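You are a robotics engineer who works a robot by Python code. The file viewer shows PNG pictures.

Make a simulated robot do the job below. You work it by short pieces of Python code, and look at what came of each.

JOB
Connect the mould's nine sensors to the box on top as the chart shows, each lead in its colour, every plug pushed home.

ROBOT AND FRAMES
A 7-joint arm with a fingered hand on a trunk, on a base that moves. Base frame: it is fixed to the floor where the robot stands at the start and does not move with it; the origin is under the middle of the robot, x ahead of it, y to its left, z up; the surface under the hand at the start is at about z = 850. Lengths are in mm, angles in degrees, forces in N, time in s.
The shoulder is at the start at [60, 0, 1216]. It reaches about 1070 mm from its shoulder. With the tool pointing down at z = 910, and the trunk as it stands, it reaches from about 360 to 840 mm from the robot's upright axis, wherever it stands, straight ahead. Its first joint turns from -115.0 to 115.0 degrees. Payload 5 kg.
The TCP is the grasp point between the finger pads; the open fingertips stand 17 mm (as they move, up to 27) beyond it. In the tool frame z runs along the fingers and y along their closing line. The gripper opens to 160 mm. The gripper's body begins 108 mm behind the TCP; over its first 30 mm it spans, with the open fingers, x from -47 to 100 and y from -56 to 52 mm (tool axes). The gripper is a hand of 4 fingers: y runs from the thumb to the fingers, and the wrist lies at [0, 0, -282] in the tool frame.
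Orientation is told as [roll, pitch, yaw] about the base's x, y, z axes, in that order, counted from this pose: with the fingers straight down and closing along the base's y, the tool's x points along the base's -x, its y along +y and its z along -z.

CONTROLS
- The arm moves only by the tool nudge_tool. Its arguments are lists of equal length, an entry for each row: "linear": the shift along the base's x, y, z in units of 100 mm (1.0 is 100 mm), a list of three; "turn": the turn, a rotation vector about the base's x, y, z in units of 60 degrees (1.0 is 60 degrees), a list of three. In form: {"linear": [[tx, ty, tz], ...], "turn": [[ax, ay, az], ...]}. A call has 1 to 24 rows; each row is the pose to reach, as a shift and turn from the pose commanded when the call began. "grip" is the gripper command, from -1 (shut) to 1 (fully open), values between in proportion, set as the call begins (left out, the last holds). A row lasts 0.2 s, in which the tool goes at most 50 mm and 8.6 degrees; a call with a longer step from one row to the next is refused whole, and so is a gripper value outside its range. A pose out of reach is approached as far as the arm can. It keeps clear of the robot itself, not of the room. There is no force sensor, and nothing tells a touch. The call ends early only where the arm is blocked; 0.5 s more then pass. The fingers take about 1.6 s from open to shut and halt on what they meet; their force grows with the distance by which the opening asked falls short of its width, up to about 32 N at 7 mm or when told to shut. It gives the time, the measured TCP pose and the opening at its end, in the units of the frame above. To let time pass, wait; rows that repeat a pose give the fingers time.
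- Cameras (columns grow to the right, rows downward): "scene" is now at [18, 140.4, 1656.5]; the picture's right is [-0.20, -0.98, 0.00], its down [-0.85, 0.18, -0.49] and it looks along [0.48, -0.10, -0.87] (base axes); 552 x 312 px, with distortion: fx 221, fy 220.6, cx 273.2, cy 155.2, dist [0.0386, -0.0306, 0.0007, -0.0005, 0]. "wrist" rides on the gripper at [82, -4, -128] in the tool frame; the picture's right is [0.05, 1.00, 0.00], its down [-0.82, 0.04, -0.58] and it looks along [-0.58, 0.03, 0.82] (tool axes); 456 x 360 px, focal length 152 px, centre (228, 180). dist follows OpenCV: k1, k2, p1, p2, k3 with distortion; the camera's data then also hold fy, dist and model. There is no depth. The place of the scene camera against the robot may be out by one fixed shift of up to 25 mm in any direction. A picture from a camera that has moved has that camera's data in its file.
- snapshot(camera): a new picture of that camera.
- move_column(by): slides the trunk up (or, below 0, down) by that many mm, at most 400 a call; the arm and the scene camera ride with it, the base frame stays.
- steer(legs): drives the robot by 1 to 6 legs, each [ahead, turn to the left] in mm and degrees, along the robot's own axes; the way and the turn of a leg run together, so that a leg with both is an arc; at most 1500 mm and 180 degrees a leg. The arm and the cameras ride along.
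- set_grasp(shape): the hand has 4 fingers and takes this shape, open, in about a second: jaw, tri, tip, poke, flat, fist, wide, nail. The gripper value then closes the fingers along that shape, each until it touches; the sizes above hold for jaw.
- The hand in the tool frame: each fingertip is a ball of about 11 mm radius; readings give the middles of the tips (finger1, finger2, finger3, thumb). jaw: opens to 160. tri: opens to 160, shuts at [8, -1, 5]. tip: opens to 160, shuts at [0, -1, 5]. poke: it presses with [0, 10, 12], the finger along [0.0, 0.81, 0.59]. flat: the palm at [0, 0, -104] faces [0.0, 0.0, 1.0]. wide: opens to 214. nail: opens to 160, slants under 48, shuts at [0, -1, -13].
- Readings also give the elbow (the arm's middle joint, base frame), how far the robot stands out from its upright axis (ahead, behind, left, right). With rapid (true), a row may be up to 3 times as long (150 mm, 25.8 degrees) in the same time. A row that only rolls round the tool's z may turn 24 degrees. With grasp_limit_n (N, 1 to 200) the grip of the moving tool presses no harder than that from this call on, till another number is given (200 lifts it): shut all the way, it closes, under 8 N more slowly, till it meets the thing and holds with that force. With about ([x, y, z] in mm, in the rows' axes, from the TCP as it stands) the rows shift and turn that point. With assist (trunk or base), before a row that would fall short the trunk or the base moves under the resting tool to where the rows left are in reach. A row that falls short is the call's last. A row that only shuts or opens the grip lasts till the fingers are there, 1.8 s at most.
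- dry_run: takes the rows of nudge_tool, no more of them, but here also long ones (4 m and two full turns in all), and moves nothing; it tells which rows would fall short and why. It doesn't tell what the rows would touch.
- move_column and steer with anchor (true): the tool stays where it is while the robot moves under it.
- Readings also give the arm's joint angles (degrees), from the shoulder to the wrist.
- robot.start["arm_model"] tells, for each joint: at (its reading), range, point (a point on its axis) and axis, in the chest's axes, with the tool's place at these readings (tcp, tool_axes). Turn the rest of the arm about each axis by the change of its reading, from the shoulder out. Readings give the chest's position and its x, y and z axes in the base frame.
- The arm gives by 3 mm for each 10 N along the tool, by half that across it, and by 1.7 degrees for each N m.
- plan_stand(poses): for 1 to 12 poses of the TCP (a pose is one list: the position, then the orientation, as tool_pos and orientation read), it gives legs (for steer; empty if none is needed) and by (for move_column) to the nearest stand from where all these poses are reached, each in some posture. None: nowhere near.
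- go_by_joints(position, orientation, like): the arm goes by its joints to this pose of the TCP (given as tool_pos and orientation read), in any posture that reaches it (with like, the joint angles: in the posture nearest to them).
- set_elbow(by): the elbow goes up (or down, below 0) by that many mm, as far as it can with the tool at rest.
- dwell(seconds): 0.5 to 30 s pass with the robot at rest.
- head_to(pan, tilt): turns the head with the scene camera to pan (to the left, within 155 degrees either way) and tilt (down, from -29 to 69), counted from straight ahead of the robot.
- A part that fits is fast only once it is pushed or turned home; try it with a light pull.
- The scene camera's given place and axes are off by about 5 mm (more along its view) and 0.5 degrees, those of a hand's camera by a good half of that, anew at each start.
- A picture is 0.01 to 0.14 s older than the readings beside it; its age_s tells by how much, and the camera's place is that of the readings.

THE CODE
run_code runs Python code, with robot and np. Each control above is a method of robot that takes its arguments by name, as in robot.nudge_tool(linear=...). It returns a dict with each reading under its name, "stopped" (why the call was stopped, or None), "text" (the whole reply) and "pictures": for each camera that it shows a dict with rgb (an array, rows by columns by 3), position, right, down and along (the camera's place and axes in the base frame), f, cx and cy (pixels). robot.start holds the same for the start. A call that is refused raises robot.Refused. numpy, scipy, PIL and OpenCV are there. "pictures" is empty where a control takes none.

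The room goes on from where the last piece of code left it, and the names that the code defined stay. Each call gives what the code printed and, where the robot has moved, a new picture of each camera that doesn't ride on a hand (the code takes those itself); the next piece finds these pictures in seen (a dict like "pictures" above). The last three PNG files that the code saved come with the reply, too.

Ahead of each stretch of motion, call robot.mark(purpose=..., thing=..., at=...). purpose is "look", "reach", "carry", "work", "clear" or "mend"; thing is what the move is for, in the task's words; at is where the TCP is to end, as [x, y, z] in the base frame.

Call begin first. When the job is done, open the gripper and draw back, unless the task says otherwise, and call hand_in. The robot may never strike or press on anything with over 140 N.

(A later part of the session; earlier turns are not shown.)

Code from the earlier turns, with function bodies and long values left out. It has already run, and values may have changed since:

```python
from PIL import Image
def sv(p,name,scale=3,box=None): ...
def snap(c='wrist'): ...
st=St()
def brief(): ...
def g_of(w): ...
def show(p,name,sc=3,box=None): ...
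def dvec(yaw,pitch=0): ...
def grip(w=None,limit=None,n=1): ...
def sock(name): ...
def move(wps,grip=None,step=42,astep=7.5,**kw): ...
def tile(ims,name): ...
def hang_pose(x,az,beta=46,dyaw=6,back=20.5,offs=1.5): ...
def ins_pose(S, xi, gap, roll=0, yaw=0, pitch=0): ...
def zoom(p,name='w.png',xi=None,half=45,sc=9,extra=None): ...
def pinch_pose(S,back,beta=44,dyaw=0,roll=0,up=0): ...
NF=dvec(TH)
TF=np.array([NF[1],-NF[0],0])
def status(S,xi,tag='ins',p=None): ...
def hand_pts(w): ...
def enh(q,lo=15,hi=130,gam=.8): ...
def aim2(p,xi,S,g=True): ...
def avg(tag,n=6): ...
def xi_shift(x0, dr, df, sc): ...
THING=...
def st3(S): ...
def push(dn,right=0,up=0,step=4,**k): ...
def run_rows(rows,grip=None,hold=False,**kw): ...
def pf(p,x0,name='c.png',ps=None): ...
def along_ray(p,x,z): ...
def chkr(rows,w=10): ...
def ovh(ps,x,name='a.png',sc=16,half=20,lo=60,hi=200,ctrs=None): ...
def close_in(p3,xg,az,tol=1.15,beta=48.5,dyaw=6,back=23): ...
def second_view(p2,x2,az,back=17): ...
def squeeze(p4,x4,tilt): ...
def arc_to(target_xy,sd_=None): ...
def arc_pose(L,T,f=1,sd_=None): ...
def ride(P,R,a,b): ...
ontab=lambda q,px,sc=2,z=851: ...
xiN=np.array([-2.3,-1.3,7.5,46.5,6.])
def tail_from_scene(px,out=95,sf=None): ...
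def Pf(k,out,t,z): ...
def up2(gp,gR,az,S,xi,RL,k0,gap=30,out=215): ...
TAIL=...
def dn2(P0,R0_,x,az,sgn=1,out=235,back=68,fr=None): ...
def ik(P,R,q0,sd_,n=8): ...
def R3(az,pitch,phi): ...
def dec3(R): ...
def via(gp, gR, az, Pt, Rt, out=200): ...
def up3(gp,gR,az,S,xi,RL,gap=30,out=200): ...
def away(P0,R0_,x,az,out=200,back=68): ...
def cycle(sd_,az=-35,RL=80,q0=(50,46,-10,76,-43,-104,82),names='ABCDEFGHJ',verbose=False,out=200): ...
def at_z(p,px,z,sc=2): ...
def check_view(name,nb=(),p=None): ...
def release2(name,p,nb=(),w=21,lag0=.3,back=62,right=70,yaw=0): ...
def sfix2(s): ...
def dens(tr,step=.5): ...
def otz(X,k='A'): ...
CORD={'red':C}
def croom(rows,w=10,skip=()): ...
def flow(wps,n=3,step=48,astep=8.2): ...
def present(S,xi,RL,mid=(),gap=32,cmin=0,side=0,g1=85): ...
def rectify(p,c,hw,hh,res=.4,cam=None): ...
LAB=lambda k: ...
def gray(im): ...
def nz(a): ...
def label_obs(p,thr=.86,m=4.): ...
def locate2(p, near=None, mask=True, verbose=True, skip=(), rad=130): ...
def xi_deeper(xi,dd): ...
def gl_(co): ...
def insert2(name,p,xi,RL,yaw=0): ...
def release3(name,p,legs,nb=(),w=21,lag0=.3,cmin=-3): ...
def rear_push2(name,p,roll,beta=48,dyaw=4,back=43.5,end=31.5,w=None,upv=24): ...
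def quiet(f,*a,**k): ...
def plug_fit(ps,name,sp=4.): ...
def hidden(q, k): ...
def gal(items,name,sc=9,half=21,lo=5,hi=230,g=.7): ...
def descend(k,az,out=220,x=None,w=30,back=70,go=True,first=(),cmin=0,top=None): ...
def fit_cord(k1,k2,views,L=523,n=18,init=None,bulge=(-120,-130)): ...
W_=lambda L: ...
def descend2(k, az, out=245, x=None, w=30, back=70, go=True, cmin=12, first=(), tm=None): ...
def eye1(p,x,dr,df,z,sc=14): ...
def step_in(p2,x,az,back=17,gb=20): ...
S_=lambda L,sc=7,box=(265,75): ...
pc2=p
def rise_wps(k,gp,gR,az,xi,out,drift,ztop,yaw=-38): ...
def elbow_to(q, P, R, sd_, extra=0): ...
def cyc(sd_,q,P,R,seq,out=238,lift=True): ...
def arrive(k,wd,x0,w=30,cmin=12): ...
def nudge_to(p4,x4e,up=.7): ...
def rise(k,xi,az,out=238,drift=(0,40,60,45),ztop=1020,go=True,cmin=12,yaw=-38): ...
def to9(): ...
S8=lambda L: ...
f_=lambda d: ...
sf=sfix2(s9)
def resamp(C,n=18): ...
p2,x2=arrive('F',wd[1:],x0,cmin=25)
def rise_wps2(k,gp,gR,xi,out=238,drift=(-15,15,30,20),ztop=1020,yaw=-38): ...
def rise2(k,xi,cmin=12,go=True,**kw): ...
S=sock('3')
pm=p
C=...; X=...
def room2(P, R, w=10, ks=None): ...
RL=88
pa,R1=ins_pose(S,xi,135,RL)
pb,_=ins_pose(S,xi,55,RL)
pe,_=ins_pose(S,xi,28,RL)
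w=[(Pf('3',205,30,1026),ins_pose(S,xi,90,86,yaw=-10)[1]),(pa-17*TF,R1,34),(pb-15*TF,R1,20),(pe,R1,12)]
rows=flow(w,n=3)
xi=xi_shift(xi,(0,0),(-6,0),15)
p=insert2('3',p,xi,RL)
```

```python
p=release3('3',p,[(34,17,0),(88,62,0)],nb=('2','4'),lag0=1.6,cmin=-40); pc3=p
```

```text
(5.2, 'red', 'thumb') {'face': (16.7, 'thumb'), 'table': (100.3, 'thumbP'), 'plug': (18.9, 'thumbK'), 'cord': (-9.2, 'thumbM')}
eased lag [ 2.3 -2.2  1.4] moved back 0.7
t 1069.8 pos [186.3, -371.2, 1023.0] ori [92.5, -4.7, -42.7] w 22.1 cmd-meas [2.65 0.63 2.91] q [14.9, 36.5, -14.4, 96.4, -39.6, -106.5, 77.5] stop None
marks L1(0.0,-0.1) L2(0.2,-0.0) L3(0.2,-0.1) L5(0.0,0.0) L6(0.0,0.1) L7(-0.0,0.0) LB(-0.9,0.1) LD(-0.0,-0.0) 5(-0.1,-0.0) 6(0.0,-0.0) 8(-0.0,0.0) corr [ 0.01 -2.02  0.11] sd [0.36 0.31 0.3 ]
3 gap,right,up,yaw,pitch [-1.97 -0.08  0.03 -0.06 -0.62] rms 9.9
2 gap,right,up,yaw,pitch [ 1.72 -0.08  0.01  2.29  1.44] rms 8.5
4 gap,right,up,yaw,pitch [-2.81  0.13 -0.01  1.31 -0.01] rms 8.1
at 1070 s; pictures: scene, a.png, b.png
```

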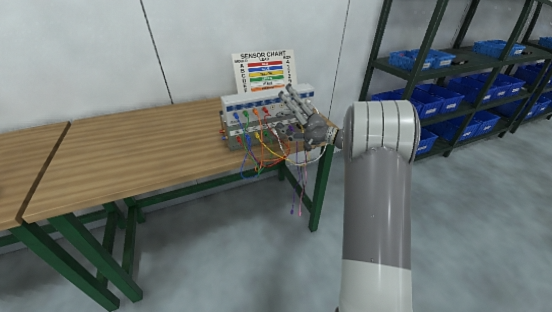

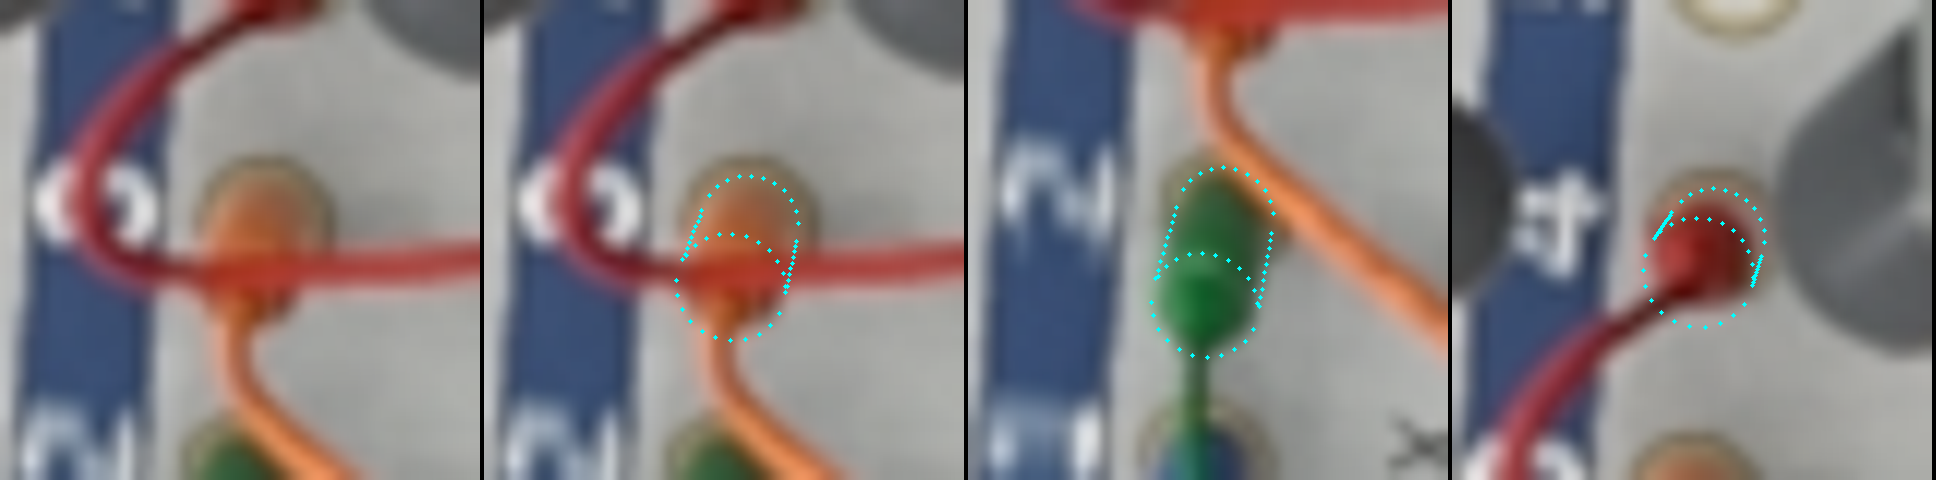

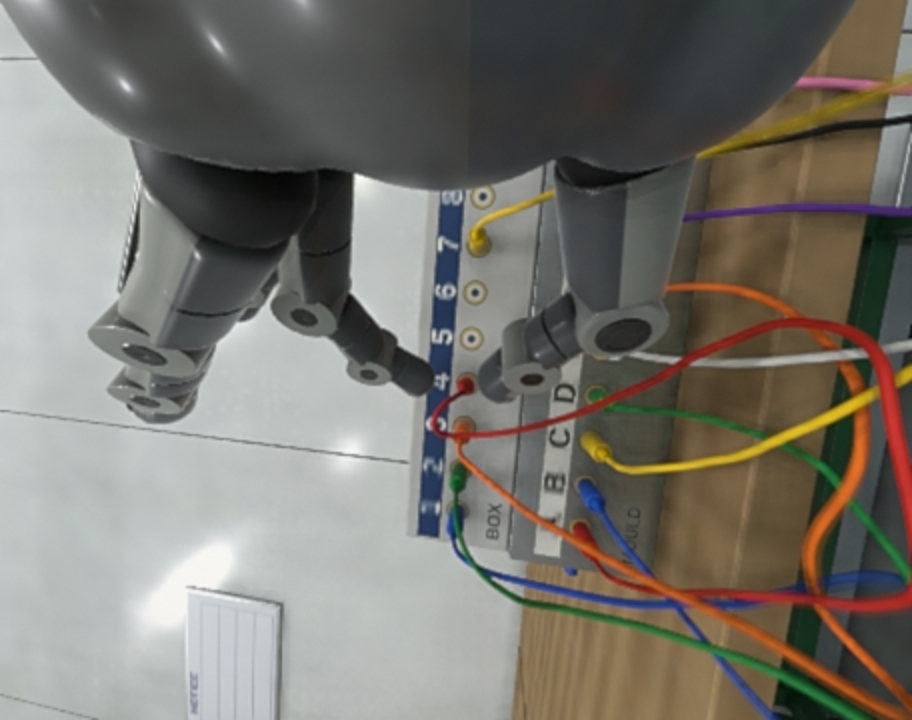

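```python
def rear_push2(name,p,roll,beta=48,dyaw=4,back=42.5,end=31.5,w=None,upv=22,side=0,lift=0):
    S=sock(name); tp,R=pinch_pose(S,back,beta,dyaw,roll); tp=tp+side*TF+[0,0,lift]; off=st.cp-p['ep']; dRc=st.cR.T@p['eR']
    u=np.cos(np.radians(roll))*np.array([0,0,1.])+np.sin(np.radians(roll))*TF
    robot.mark(purpose='mend',thing=THING[name],at=list(tp+5*NF))
    move([(tp+off+upv*u-14*NF,R@dRc.T,22),(tp+off+3*u-2*NF,R@dRc.T,9)],grip=None if w is None else g_of(w))
    q=avg('rear',2); locate2(q,name,verbose=False); e=tp-q['ep']; print('err',np.round([e@NF,e@TF,e[2]],1)); ims=[zoom(enh(q,5,210),None,half=25,sc=10)]
    move([(st.cp+e,st.cR)],step=3); grip(limit=25); q=st3(S); ims.append(zoom(enh(q,5,210),None,half=25,sc=10))
    c=q['ep']+q['eR']@np.array([0,-.7,4.5])
    push((S-c)@NF-end,right=-(c-S)@TF,up=-(c-S)[2]*.7,step=2.5); q=st3(S); ims.append(zoom(enh(q,5,210),None,half=25,sc=10)); tile(ims,'a.png'); return q
S=sock('4'); print(room2(*pinch_pose(S,36,48,4,88),10,'3'))
p=rear_push2('4',pc3,88,side=2.0); brief(); show(p,'b.png',2)
```

```text
{'3': (24.4, 'f2')}
err [ 1.4 -1.7 -2.2]
pinch from face 43.1 right 1.9 up -0.1 lag [ 2.2 -1.3  0.1] w 0.0 [-0.7, 8.1, 6.8] [0.1, -14.2, 4.3]
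pinch from face 40.4 right 1.1 up -0.1 lag [11.2 -2.4  0.2] w 0.1 [-0.4, 9.0, 6.4] [0.3, -12.0, 2.7]
t 1075.8 pos [253.1, -342.8, 1024.7] ori [91.6, -4.1, -40.7] w 0.1 cmd-meas [11.21  2.73  0.37] q [11.8, 43.1, -13.1, 83.0, -41.8, -99.7, 81.1] stop None
at 1076 s; pictures: scene, a.png, b.png
```

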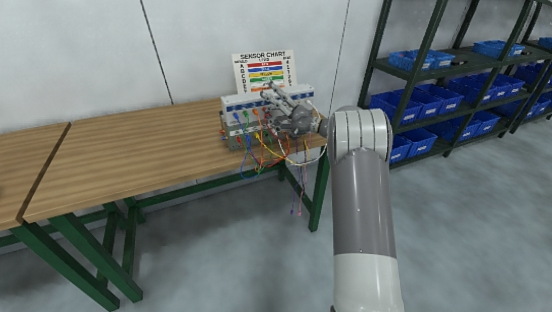

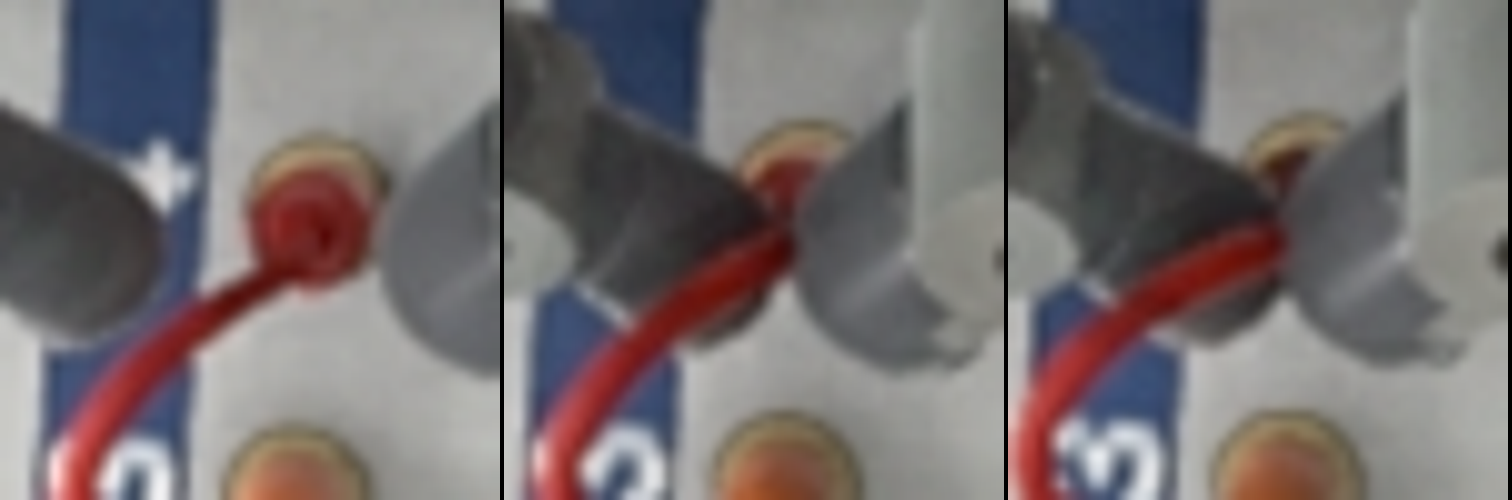

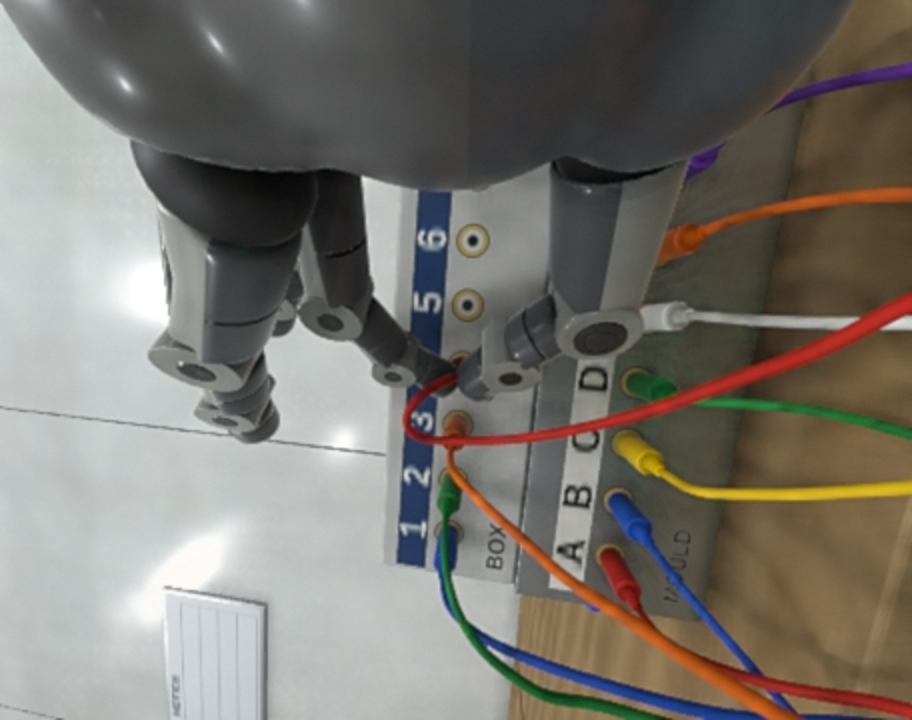

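```python
p=release3('4',p,[(10,18,0),(48,75,0)],nb=('3','2'),lag0=2.5,cmin=-40); pc4b=p
```

```text
(-5.4, 'yellow', 'thumbP') {'face': (31.8, 'thumb'), 'table': (100.2, 'thumbP'), 'plug': (10.0, 'thumb'), 'cord': (5.6, 'thumbK')}
eased lag [ 3.9 -2.   0.4] moved back 1.4
t 1079.3 pos [215.4, -424.0, 1023.8] ori [91.4, -4.0, -41.1] w 21.7 cmd-meas [1.62 2.7  1.27] q [20.1, 43.2, -12.8, 82.9, -42.2, -108.4, 85.8] stop None
marks L3(-0.3,-0.3) L4(-0.1,-0.1) L6(0.1,-0.0) L7(-0.1,-0.1) L8(0.1,-0.0) LC(-0.2,0.1) LD(-0.0,-0.0) LE(-0.0,0.0) 6(0.2,-0.1) 8(-0.0,0.0) corr [ 0.36 -1.5   0.35] sd [0.34 0.32 0.26]
4 gap,right,up,yaw,pitch [-3.76  0.01 -0.05  0.44  0.97] rms 6.1
3 gap,right,up,yaw,pitch [ 1.02 -0.01 -0.01 -0.03  1.16] rms 10.3
2 gap,right,up,yaw,pitch [-1.    0.03 -0.01 -1.26  2.44] rms 13.5
at 1079 s; pictures: scene, a.png, b.png
```

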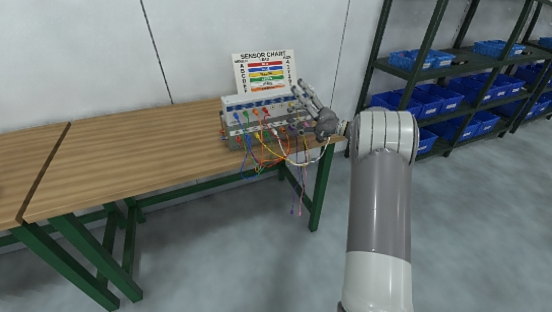

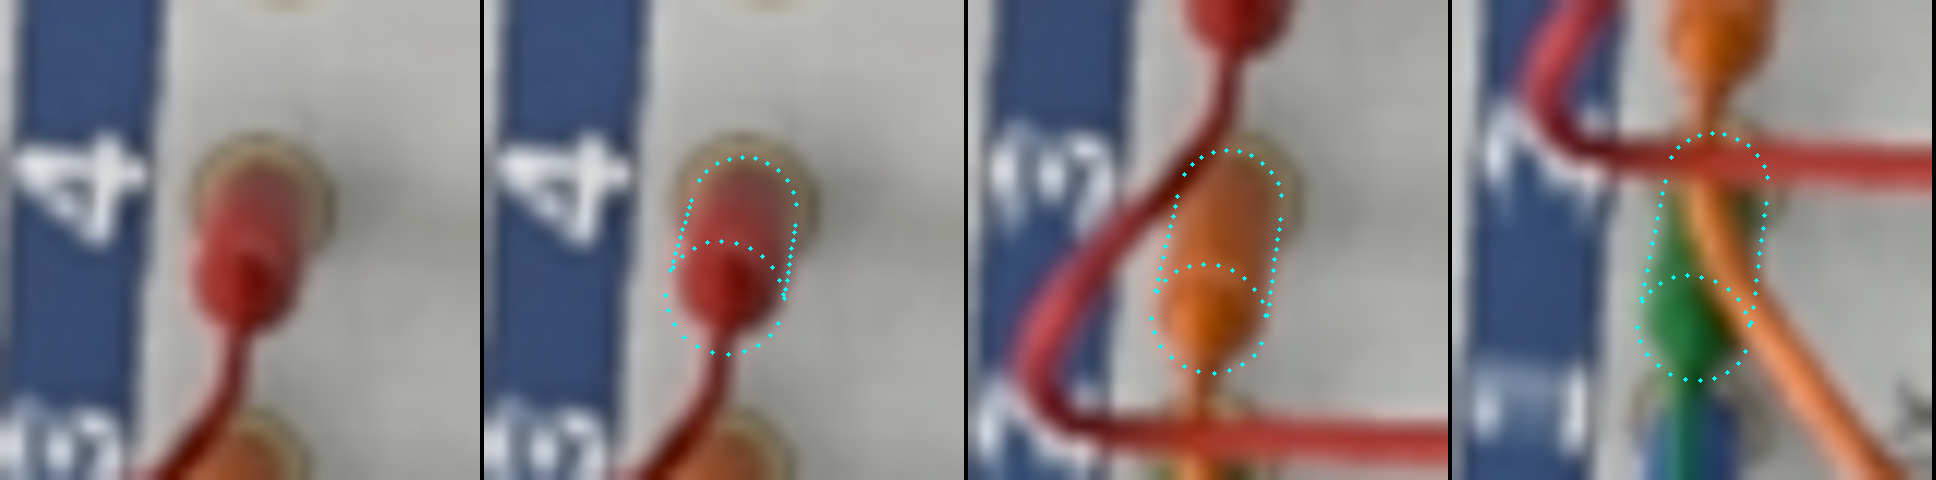

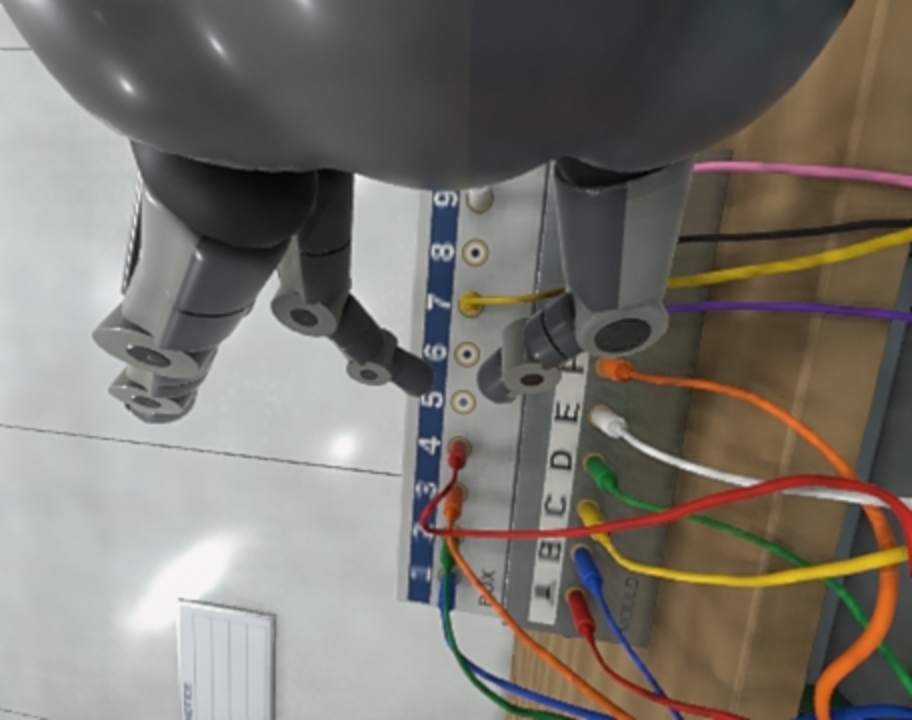

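```python
az=-40; x0=np.array([*TAIL['G'],0,0.]); gp,gR=hang_pose(x0,az,beta=48.5,dyaw=6,back=21.5,offs=.7)
wd=rise_wps('G',gp,gR,az,xiN,240,(-35,-25,-20,-25),1025)[::-1]+[(gp-70*dvec(az),gR)]
robot.mark(purpose='reach',thing=THING['G'],at=list(gp))
rows=flow([(st.cp-75*NF+5*TF,st.cR,36),wd[0]],n=2); print([croom([r_],30) for r_ in rows])
if chkr(rows,30):
    run_rows(rows,grip=g_of(30),grasp_limit_n=200); brief(); pm=avg('up',3); locate2(pm); show(pm,'a.png',2); s3=snap('scene'); sv(s3,'b.png',8,(215,85,355,225))
```

```text
[(7.8, 'yellow', 'thumbP'), (35.8, 'yellow', 'thumbK'), (57.3, 'yellow', 'thumbK'), (69.9, 'yellow', 'thumb'), (79.6, 'yellow', 'thumb'), (90.3, 'yellow', 'thumb'), (101.8, 'yellow', 'thumb'), (107.7, 'yellow', 'thumb')]
8 rows maxerr 0  min|q6| 80  maxstep 9  q4max 132 q1 6..22 q5 -43..-31 q7 44..85 end [  6.  12. -27. 132. -31. -80.  44.] {'face': (np.float64(91.3), 'thumb'), 'table': (np.float64(108.8), 'thumbP'), 'plug': (np.float64(74.1), 'thumb'), 'cord': (np.float64(31.0), 'thumbK')}
t 1081.3 pos [81.2, -459.6, 1023.3] ori [87.5, -11.4, -76.9] w 29.6 cmd-meas [0.3  3.56 1.7 ] q [6.6, 12.2, -26.7, 131.8, -31.4, -80.2, 44.4] stop None
marks 5(-0.1,0.1) corr [ 0.06 -1.07 -0.14] sd [0.8  0.8  0.57]
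at 1081 s; pictures: scene, a.png, b.png
```

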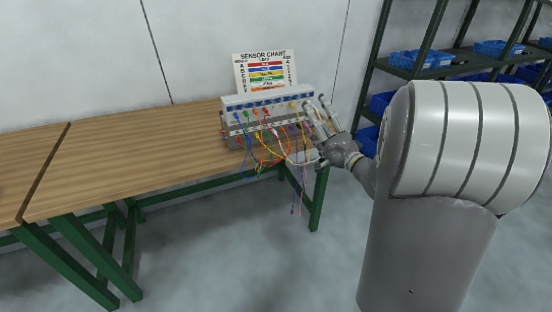

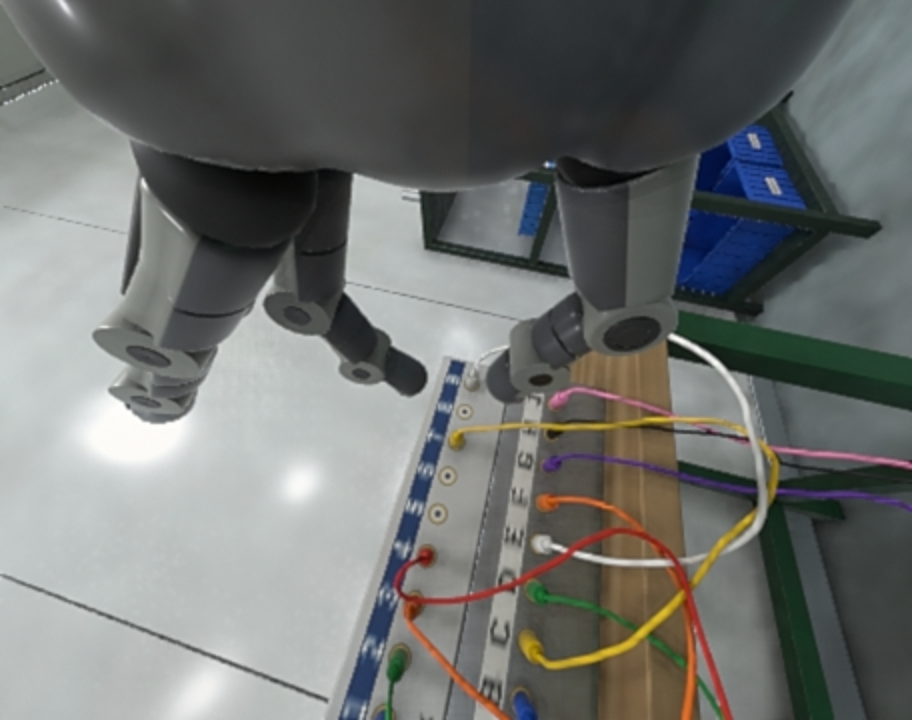

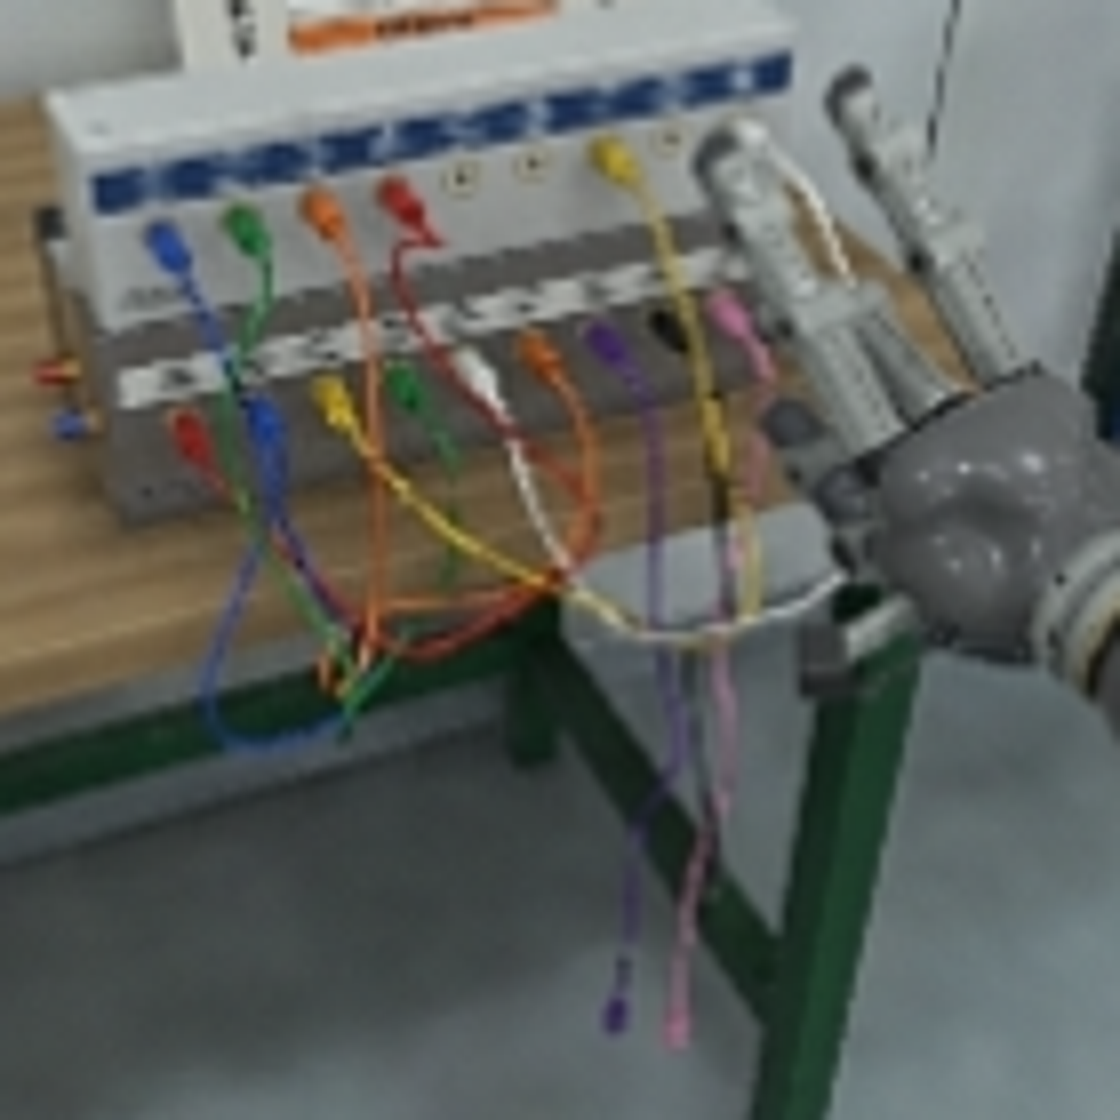

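```python
sf=sfix2(s3)
X,C=fit_cord('4','A',[(sf,S8([(422,222),(438,240),(410,243),(394,262),(402,310),(440,365),(500,420),(560,465),(592,505),(585,550),(545,595),(470,637),(410,652),(350,622),(290,560),(240,500),(205,462)]),True),(pm['cam'],W_([(418,560),(402,574),(402,594),(440,601),(500,590),(560,557),(610,532),(650,540),(680,578),(705,650),(725,716)]),False),(pc4b['cam'],W_([(455,475),(440,500),(427,522),(460,533),(560,533),(660,520),(760,490),(830,482),(885,497),(910,540)]),False)]); print(otz(X).T); CORD['red']=C
pF2=p2; p2,x2=arrive('G',wd[1:],x0,cmin=25)
```

```text
rms 0.42
[[  39.   72.   72.   80.   93.  109.  125.  131.  132.  138.  149.  157.  157.  137.  113.   87.   62.   39.]
 [ 120.  106.   95.  105.  119.  137.  156.  173.  178.  155.  127.   98.   68.   47.   34.   23.   13.   -0.]
 [1024. 1035. 1015.  987.  964.  946.  929.  905.  874.  858.  857.  855.  857.  865.  876.  888.  901.  914.]]
21 rows maxerr 0  min|q6| 55  maxstep 12  q4max 141 q1 6..12 q5 -28..73 q7 39..70 end [ 12.  86.  23.  78.  73. -55.  56.] {'face': (np.float64(87.6), 'thumbP'), 'table': (np.float64(139.0), 'f2'), 'plug': (np.float64(186.1), 'f2'), 'cord': (np.float64(138.6), 'thumb')}
(62.2, 'white', 'f2')
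t 1085.9 pos [174.8, -421.1, 398.8] ori [8.2, 41.2, 145.2] w 29.6 cmd-meas [2.09 0.81 1.15] q [11.5, 85.9, 22.4, 78.2, 73.5, -55.2, 56.7] stop None
motion 0.01
G [ 234.81 -468.89  380.88    5.3    -2.53] 6.4
at 1086 s; pictures: scene, c.png, b.png, a.png
```

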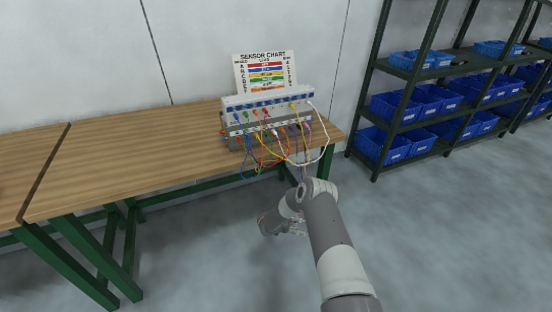

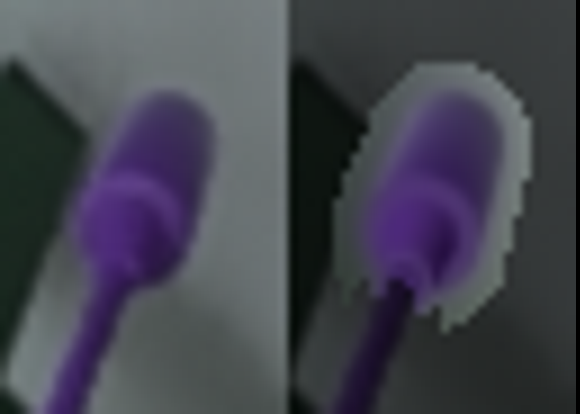

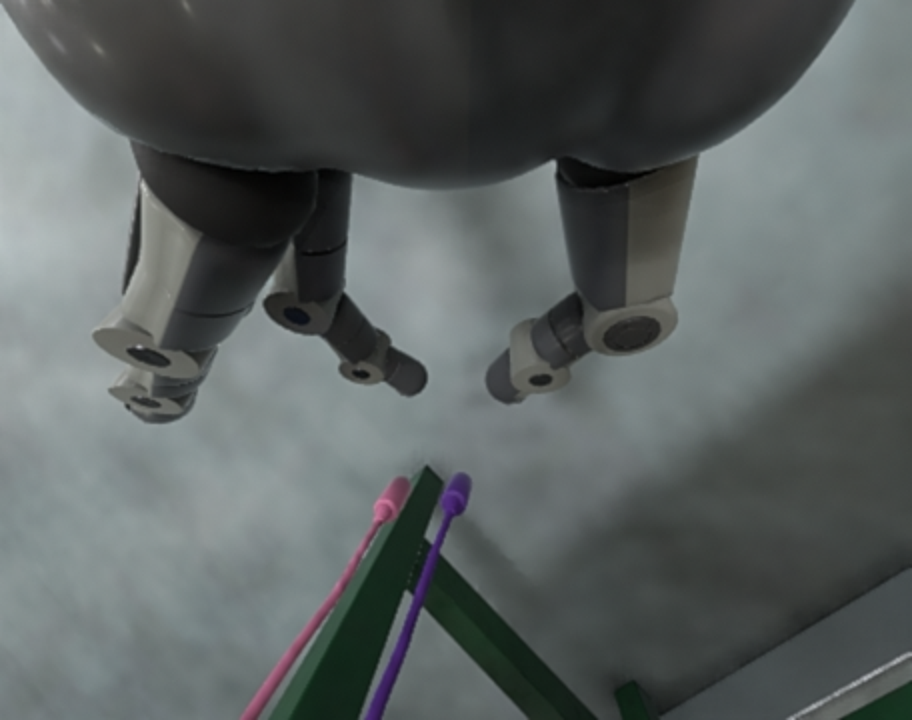

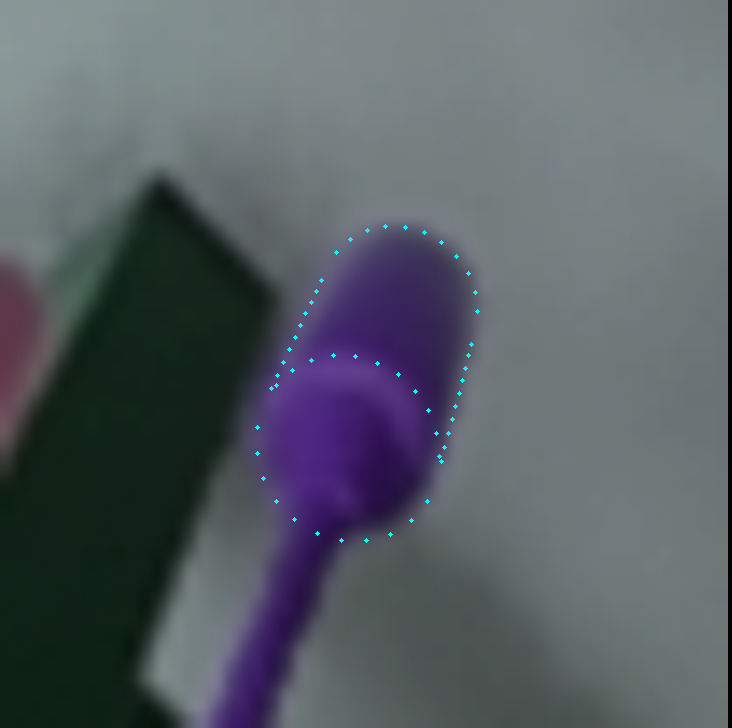

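```python
xe=along_ray(p2,x2,385); xe[3:]*=.9
p3,x3=step_in(p2,xe,az,gb=21); brief(); print(pf(p3,xe,ps=[p2,p3]),pf(p3,xe,ps=[pF2,p2,p3])); ovh([pF2,p2,p3],xe,lo=10,hi=180)
```

```text
view3 [ 236.93 -470.68  376.02    4.16   -0.65] 3.5
t 1087.1 pos [216.1, -453.9, 394.6] ori [7.1, 46.5, 144.9] w 29.6 cmd-meas [1.51 0.7  1.74] q [11.3, 89.9, 20.5, 69.5, 69.1, -53.1, 57.2] stop None
(array([ 237.3 , -471.38,  374.5 ,    4.33,   -0.86]), np.float64(4.598668378131104)) (array([ 235.97, -469.81,  379.56,    3.46,   -1.11]), np.float64(5.686226724551563))
at 1087 s; pictures: scene, c.png, a.png
```

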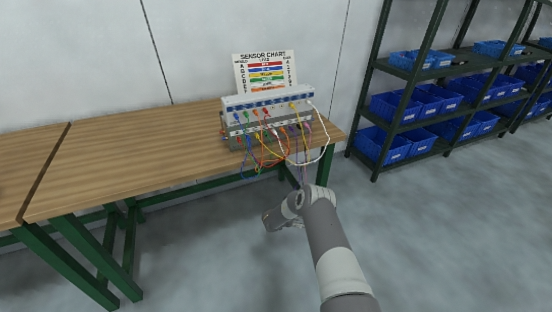

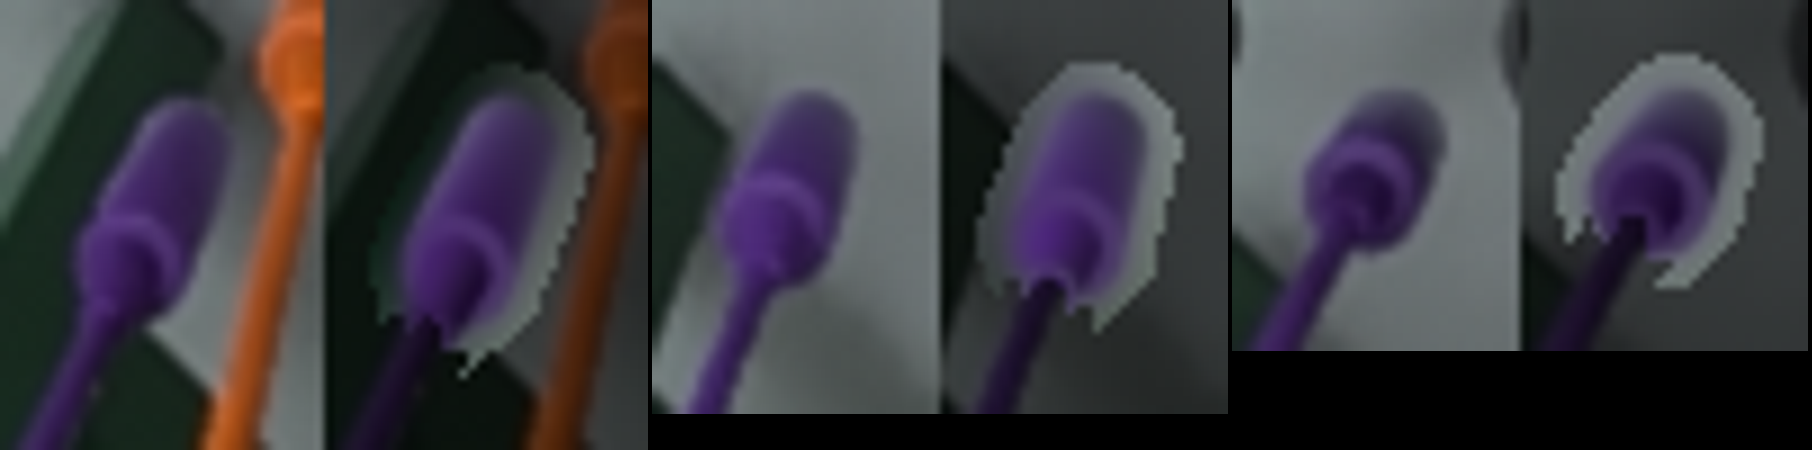

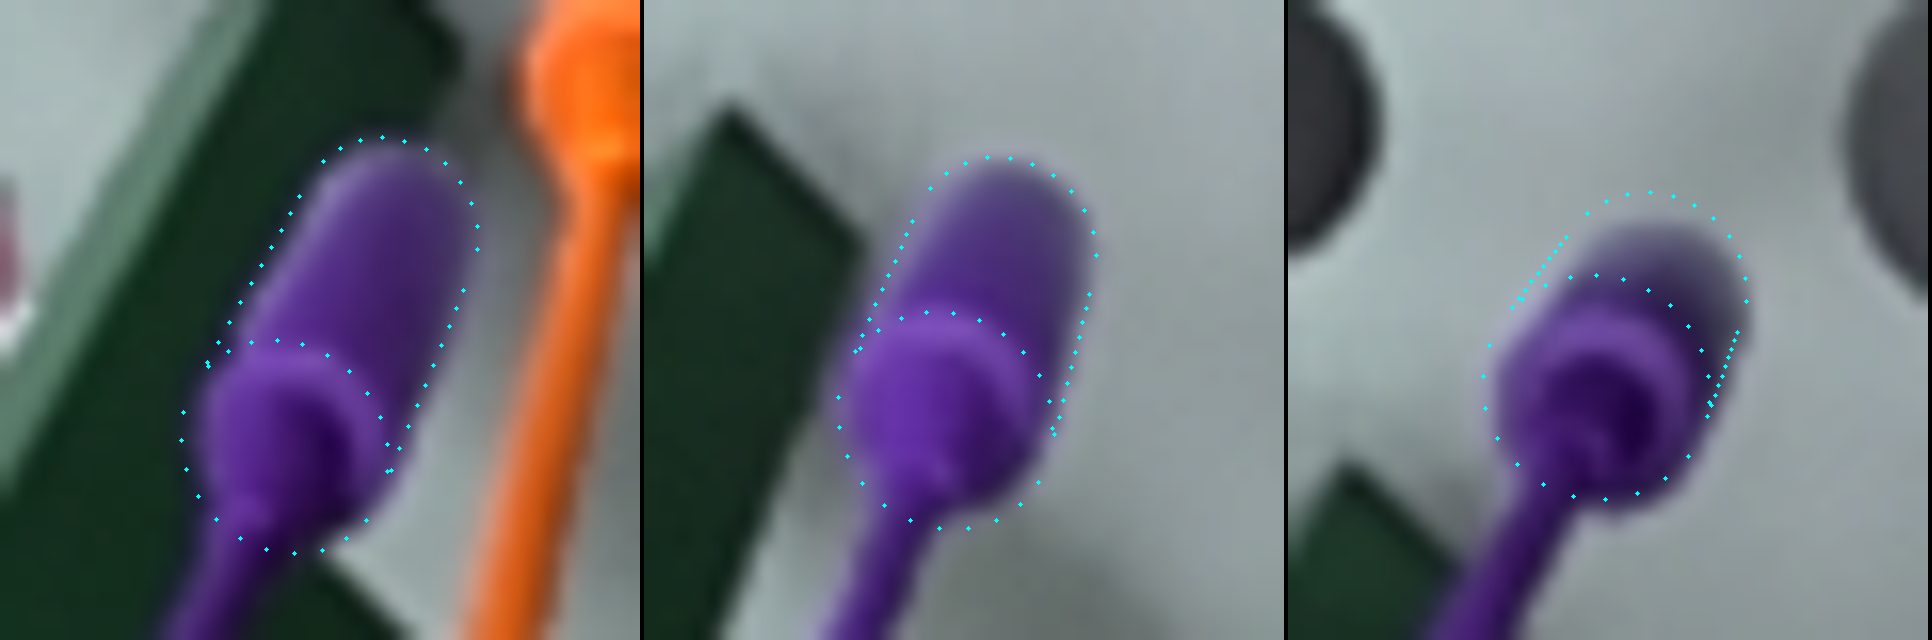

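```python
xg=along_ray(p3,np.r_[x3[:3],4.2,-1.4],380.5); print(xg)
p5,x4,xi=close_in(p3,xg,az,back=20)
```

```text
[ 235.95 -469.27  380.5     4.2    -1.4 ]
[ 235.71 -468.82  380.5     3.64    0.65] {'back': 21.5, 'pinch_left': -0.1, 'pinch_up': 1.1, 'beta': 46.9, 'dyaw': 7.2}
t 1089.9 pos [230.4, -467.6, 392.0] ori [6.3, 45.3, 144.1] w 11.0 cmd-meas [ 2.18  1.52 -0.23] q [12.1, 91.2, 20.6, 65.3, 70.4, -49.4, 52.1] stop None
[[29.6, 109.5, -3.3], [-0.1, 13.7, 6.0], [-30.7, 108.9, -2.9], [0.2, -16.1, 2.8]] apart 29.8
[-0.29 -1.46  7.26 47.8   6.64]
at 1090 s; pictures: scene, c.png, a.png
```

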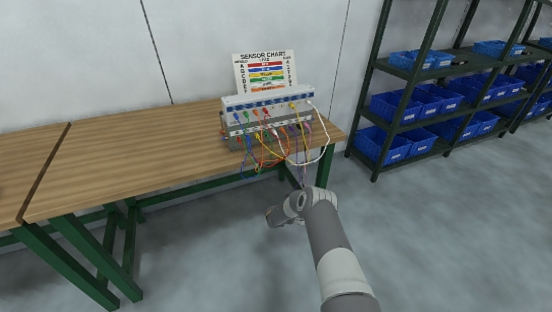

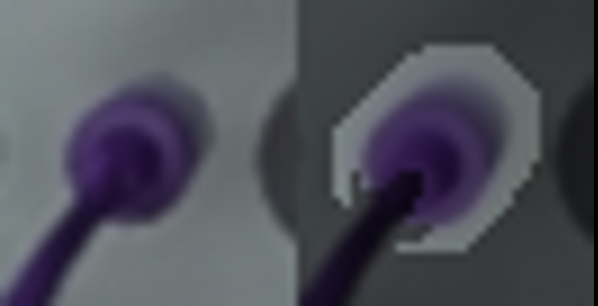

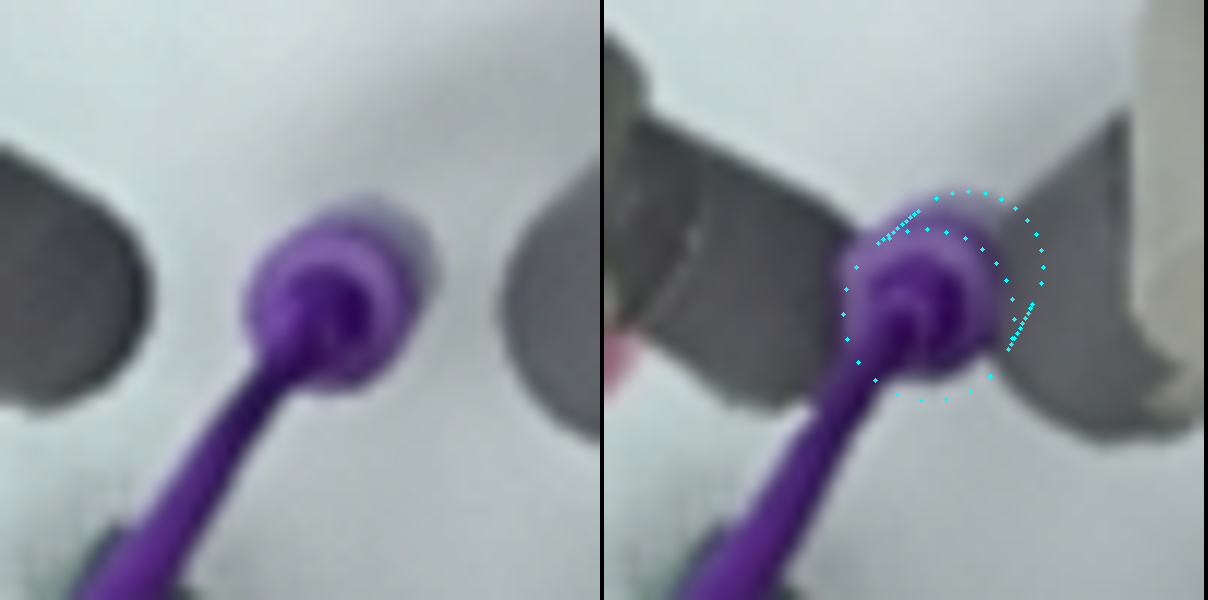

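```python
xi=xi_shift(xi,(-9,-19),(-12,-5),12); print(xi)
RL=85; S=sock('5'); p=rise2('G',xi,drift=(-15,10,20,5))
```

```text
[-1.31 -0.51  6.52 50.18  5.84]
20 rows maxerr 0  min|q6| 55  maxstep 14  q4max 136 q1 -30..11 q5 -11..68 q7 61..100 end [ -30.   34.  -73.  131.  -11. -104.   69.] {'face': (np.float64(62.7), 'thumbP'), 'table': (np.float64(137.3), 'f2'), 'plug': (np.float64(181.1), 'f2'), 'cord': (np.float64(136.5), 'thumb')}
(52.3, 'white', 'f2')
slack [5, 14, 23, 32, 51, 76, 99, 122, 150, 180, 209, 235, 258, 276] via camera [-2, -7, -20, -34, -35, -28, -23, -18, -8, 4, 16, 25, 32, 35]
t 1094.4 pos [86.6, -485.9, 1023.2] ori [88.3, -11.4, -80.7] w 11.0 cmd-meas [ 0.47  0.31 -3.2 ] q [-31.1, 33.8, -74.0, 130.6, -11.0, -103.2, 69.8] stop None
at 1095 s; pictures: scene, a.png
```

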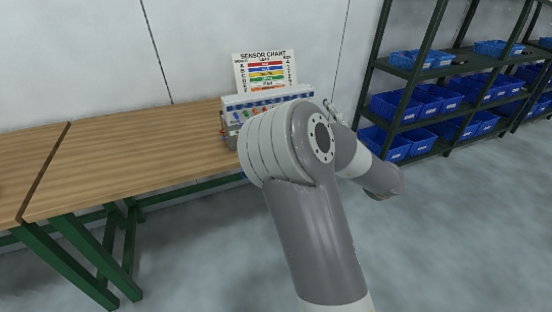

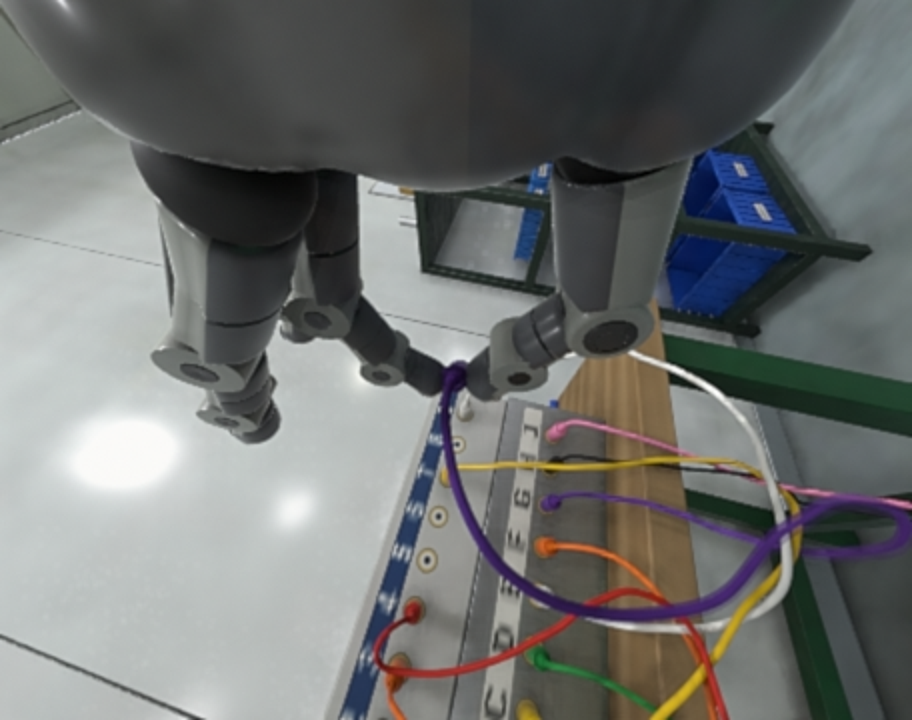

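```python
pm5=p; print([room2(*ins_pose(S,xi,g,RL),10,'479') for g in (-3,15)])
pa,R1=ins_pose(S,xi,120,RL); pe,_=ins_pose(S,xi,30,RL)
w=[(Pf('5',200,25,1026),ins_pose(S,xi,90,84,yaw=-10)[1]),(pa-4*TF,R1,34),(pe,R1,20)]
rows=flow(w,n=3); print([croom([r_]) for r_ in rows[3:]],croom([ins_pose(S,xi,0,RL)]))
if chkr(rows):
    run_rows(rows,hold=True); brief(); p=status(S,xi,p=avg('ins',3)); Image.fromarray(aim2(p,xi,S)).save('a.png'); show(p,'b.png',2)
```

```text
[{'4': (22.9, 'f2'), '7': (33.3, 'body'), '9': (41.7, 'body')}, {'4': (24.3, 'f2'), '7': (48.5, 'thumbM'), '9': (58.8, 'body')}]
[(95.0, 'yellow', 'thumb'), (84.7, 'yellow', 'thumbK'), (68.9, 'red', 'thumb'), (50.4, 'yellow', 'thumbP'), (36.5, 'yellow', 'thumbP'), (26.2, 'yellow', 'thumbP'), (21.7, 'yellow', 'thumbP'), (22.8, 'yellow', 'thumbP'), (18.7, 'yellow', 'body')] (-5.0, 'yellow', 'body')
12 rows maxerr 0  min|q6| 106  maxstep 7  q4max 129 q1 -29..-4 q5 -17..-12 q7 71..95 end [  -4.   50.  -44.   83.  -14. -120.   95.] {'face': (np.float64(41.4), 'thumb'), 'table': (np.float64(104.0), 'thumbP'), 'plug': (np.float64(31.1), 'f2'), 'cord': (np.float64(21.8), 'thumbP')}
t 1097.5 pos [247.9, -385.5, 1022.5] ori [91.4, -7.5, -43.1] w 11.0 cmd-meas [-1.69  1.49  2.09] q [-3.4, 50.3, -43.2, 83.3, -14.5, -120.5, 94.7] stop None
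marks L1(0.1,-0.1) L2(-0.1,-0.0) L4(-0.1,-0.1) L6(-0.0,0.1) L7(0.0,-0.0) LA(-0.0,0.1) LB(-0.0,0.1) LD(0.0,0.1) LE(0.2,0.1) 8(-0.1,-0.1) corr [-0.87 -0.48  0.01] sd [0.29 0.21 0.2 ]
{'gap': 29.9, 'tip_right': 1.77, 'tip_up': -1.13, 'yaw': -0.1, 'pitch': 0.0} lag n,t,z [-0.1 -1.7  1.2] w 11.0 [-0.1, 13.7, 6.0] [0.2, -16.1, 2.8] dR [ 0.13 -0.03 -0.06]
at 1098 s; pictures: scene, a.png, b.png
```

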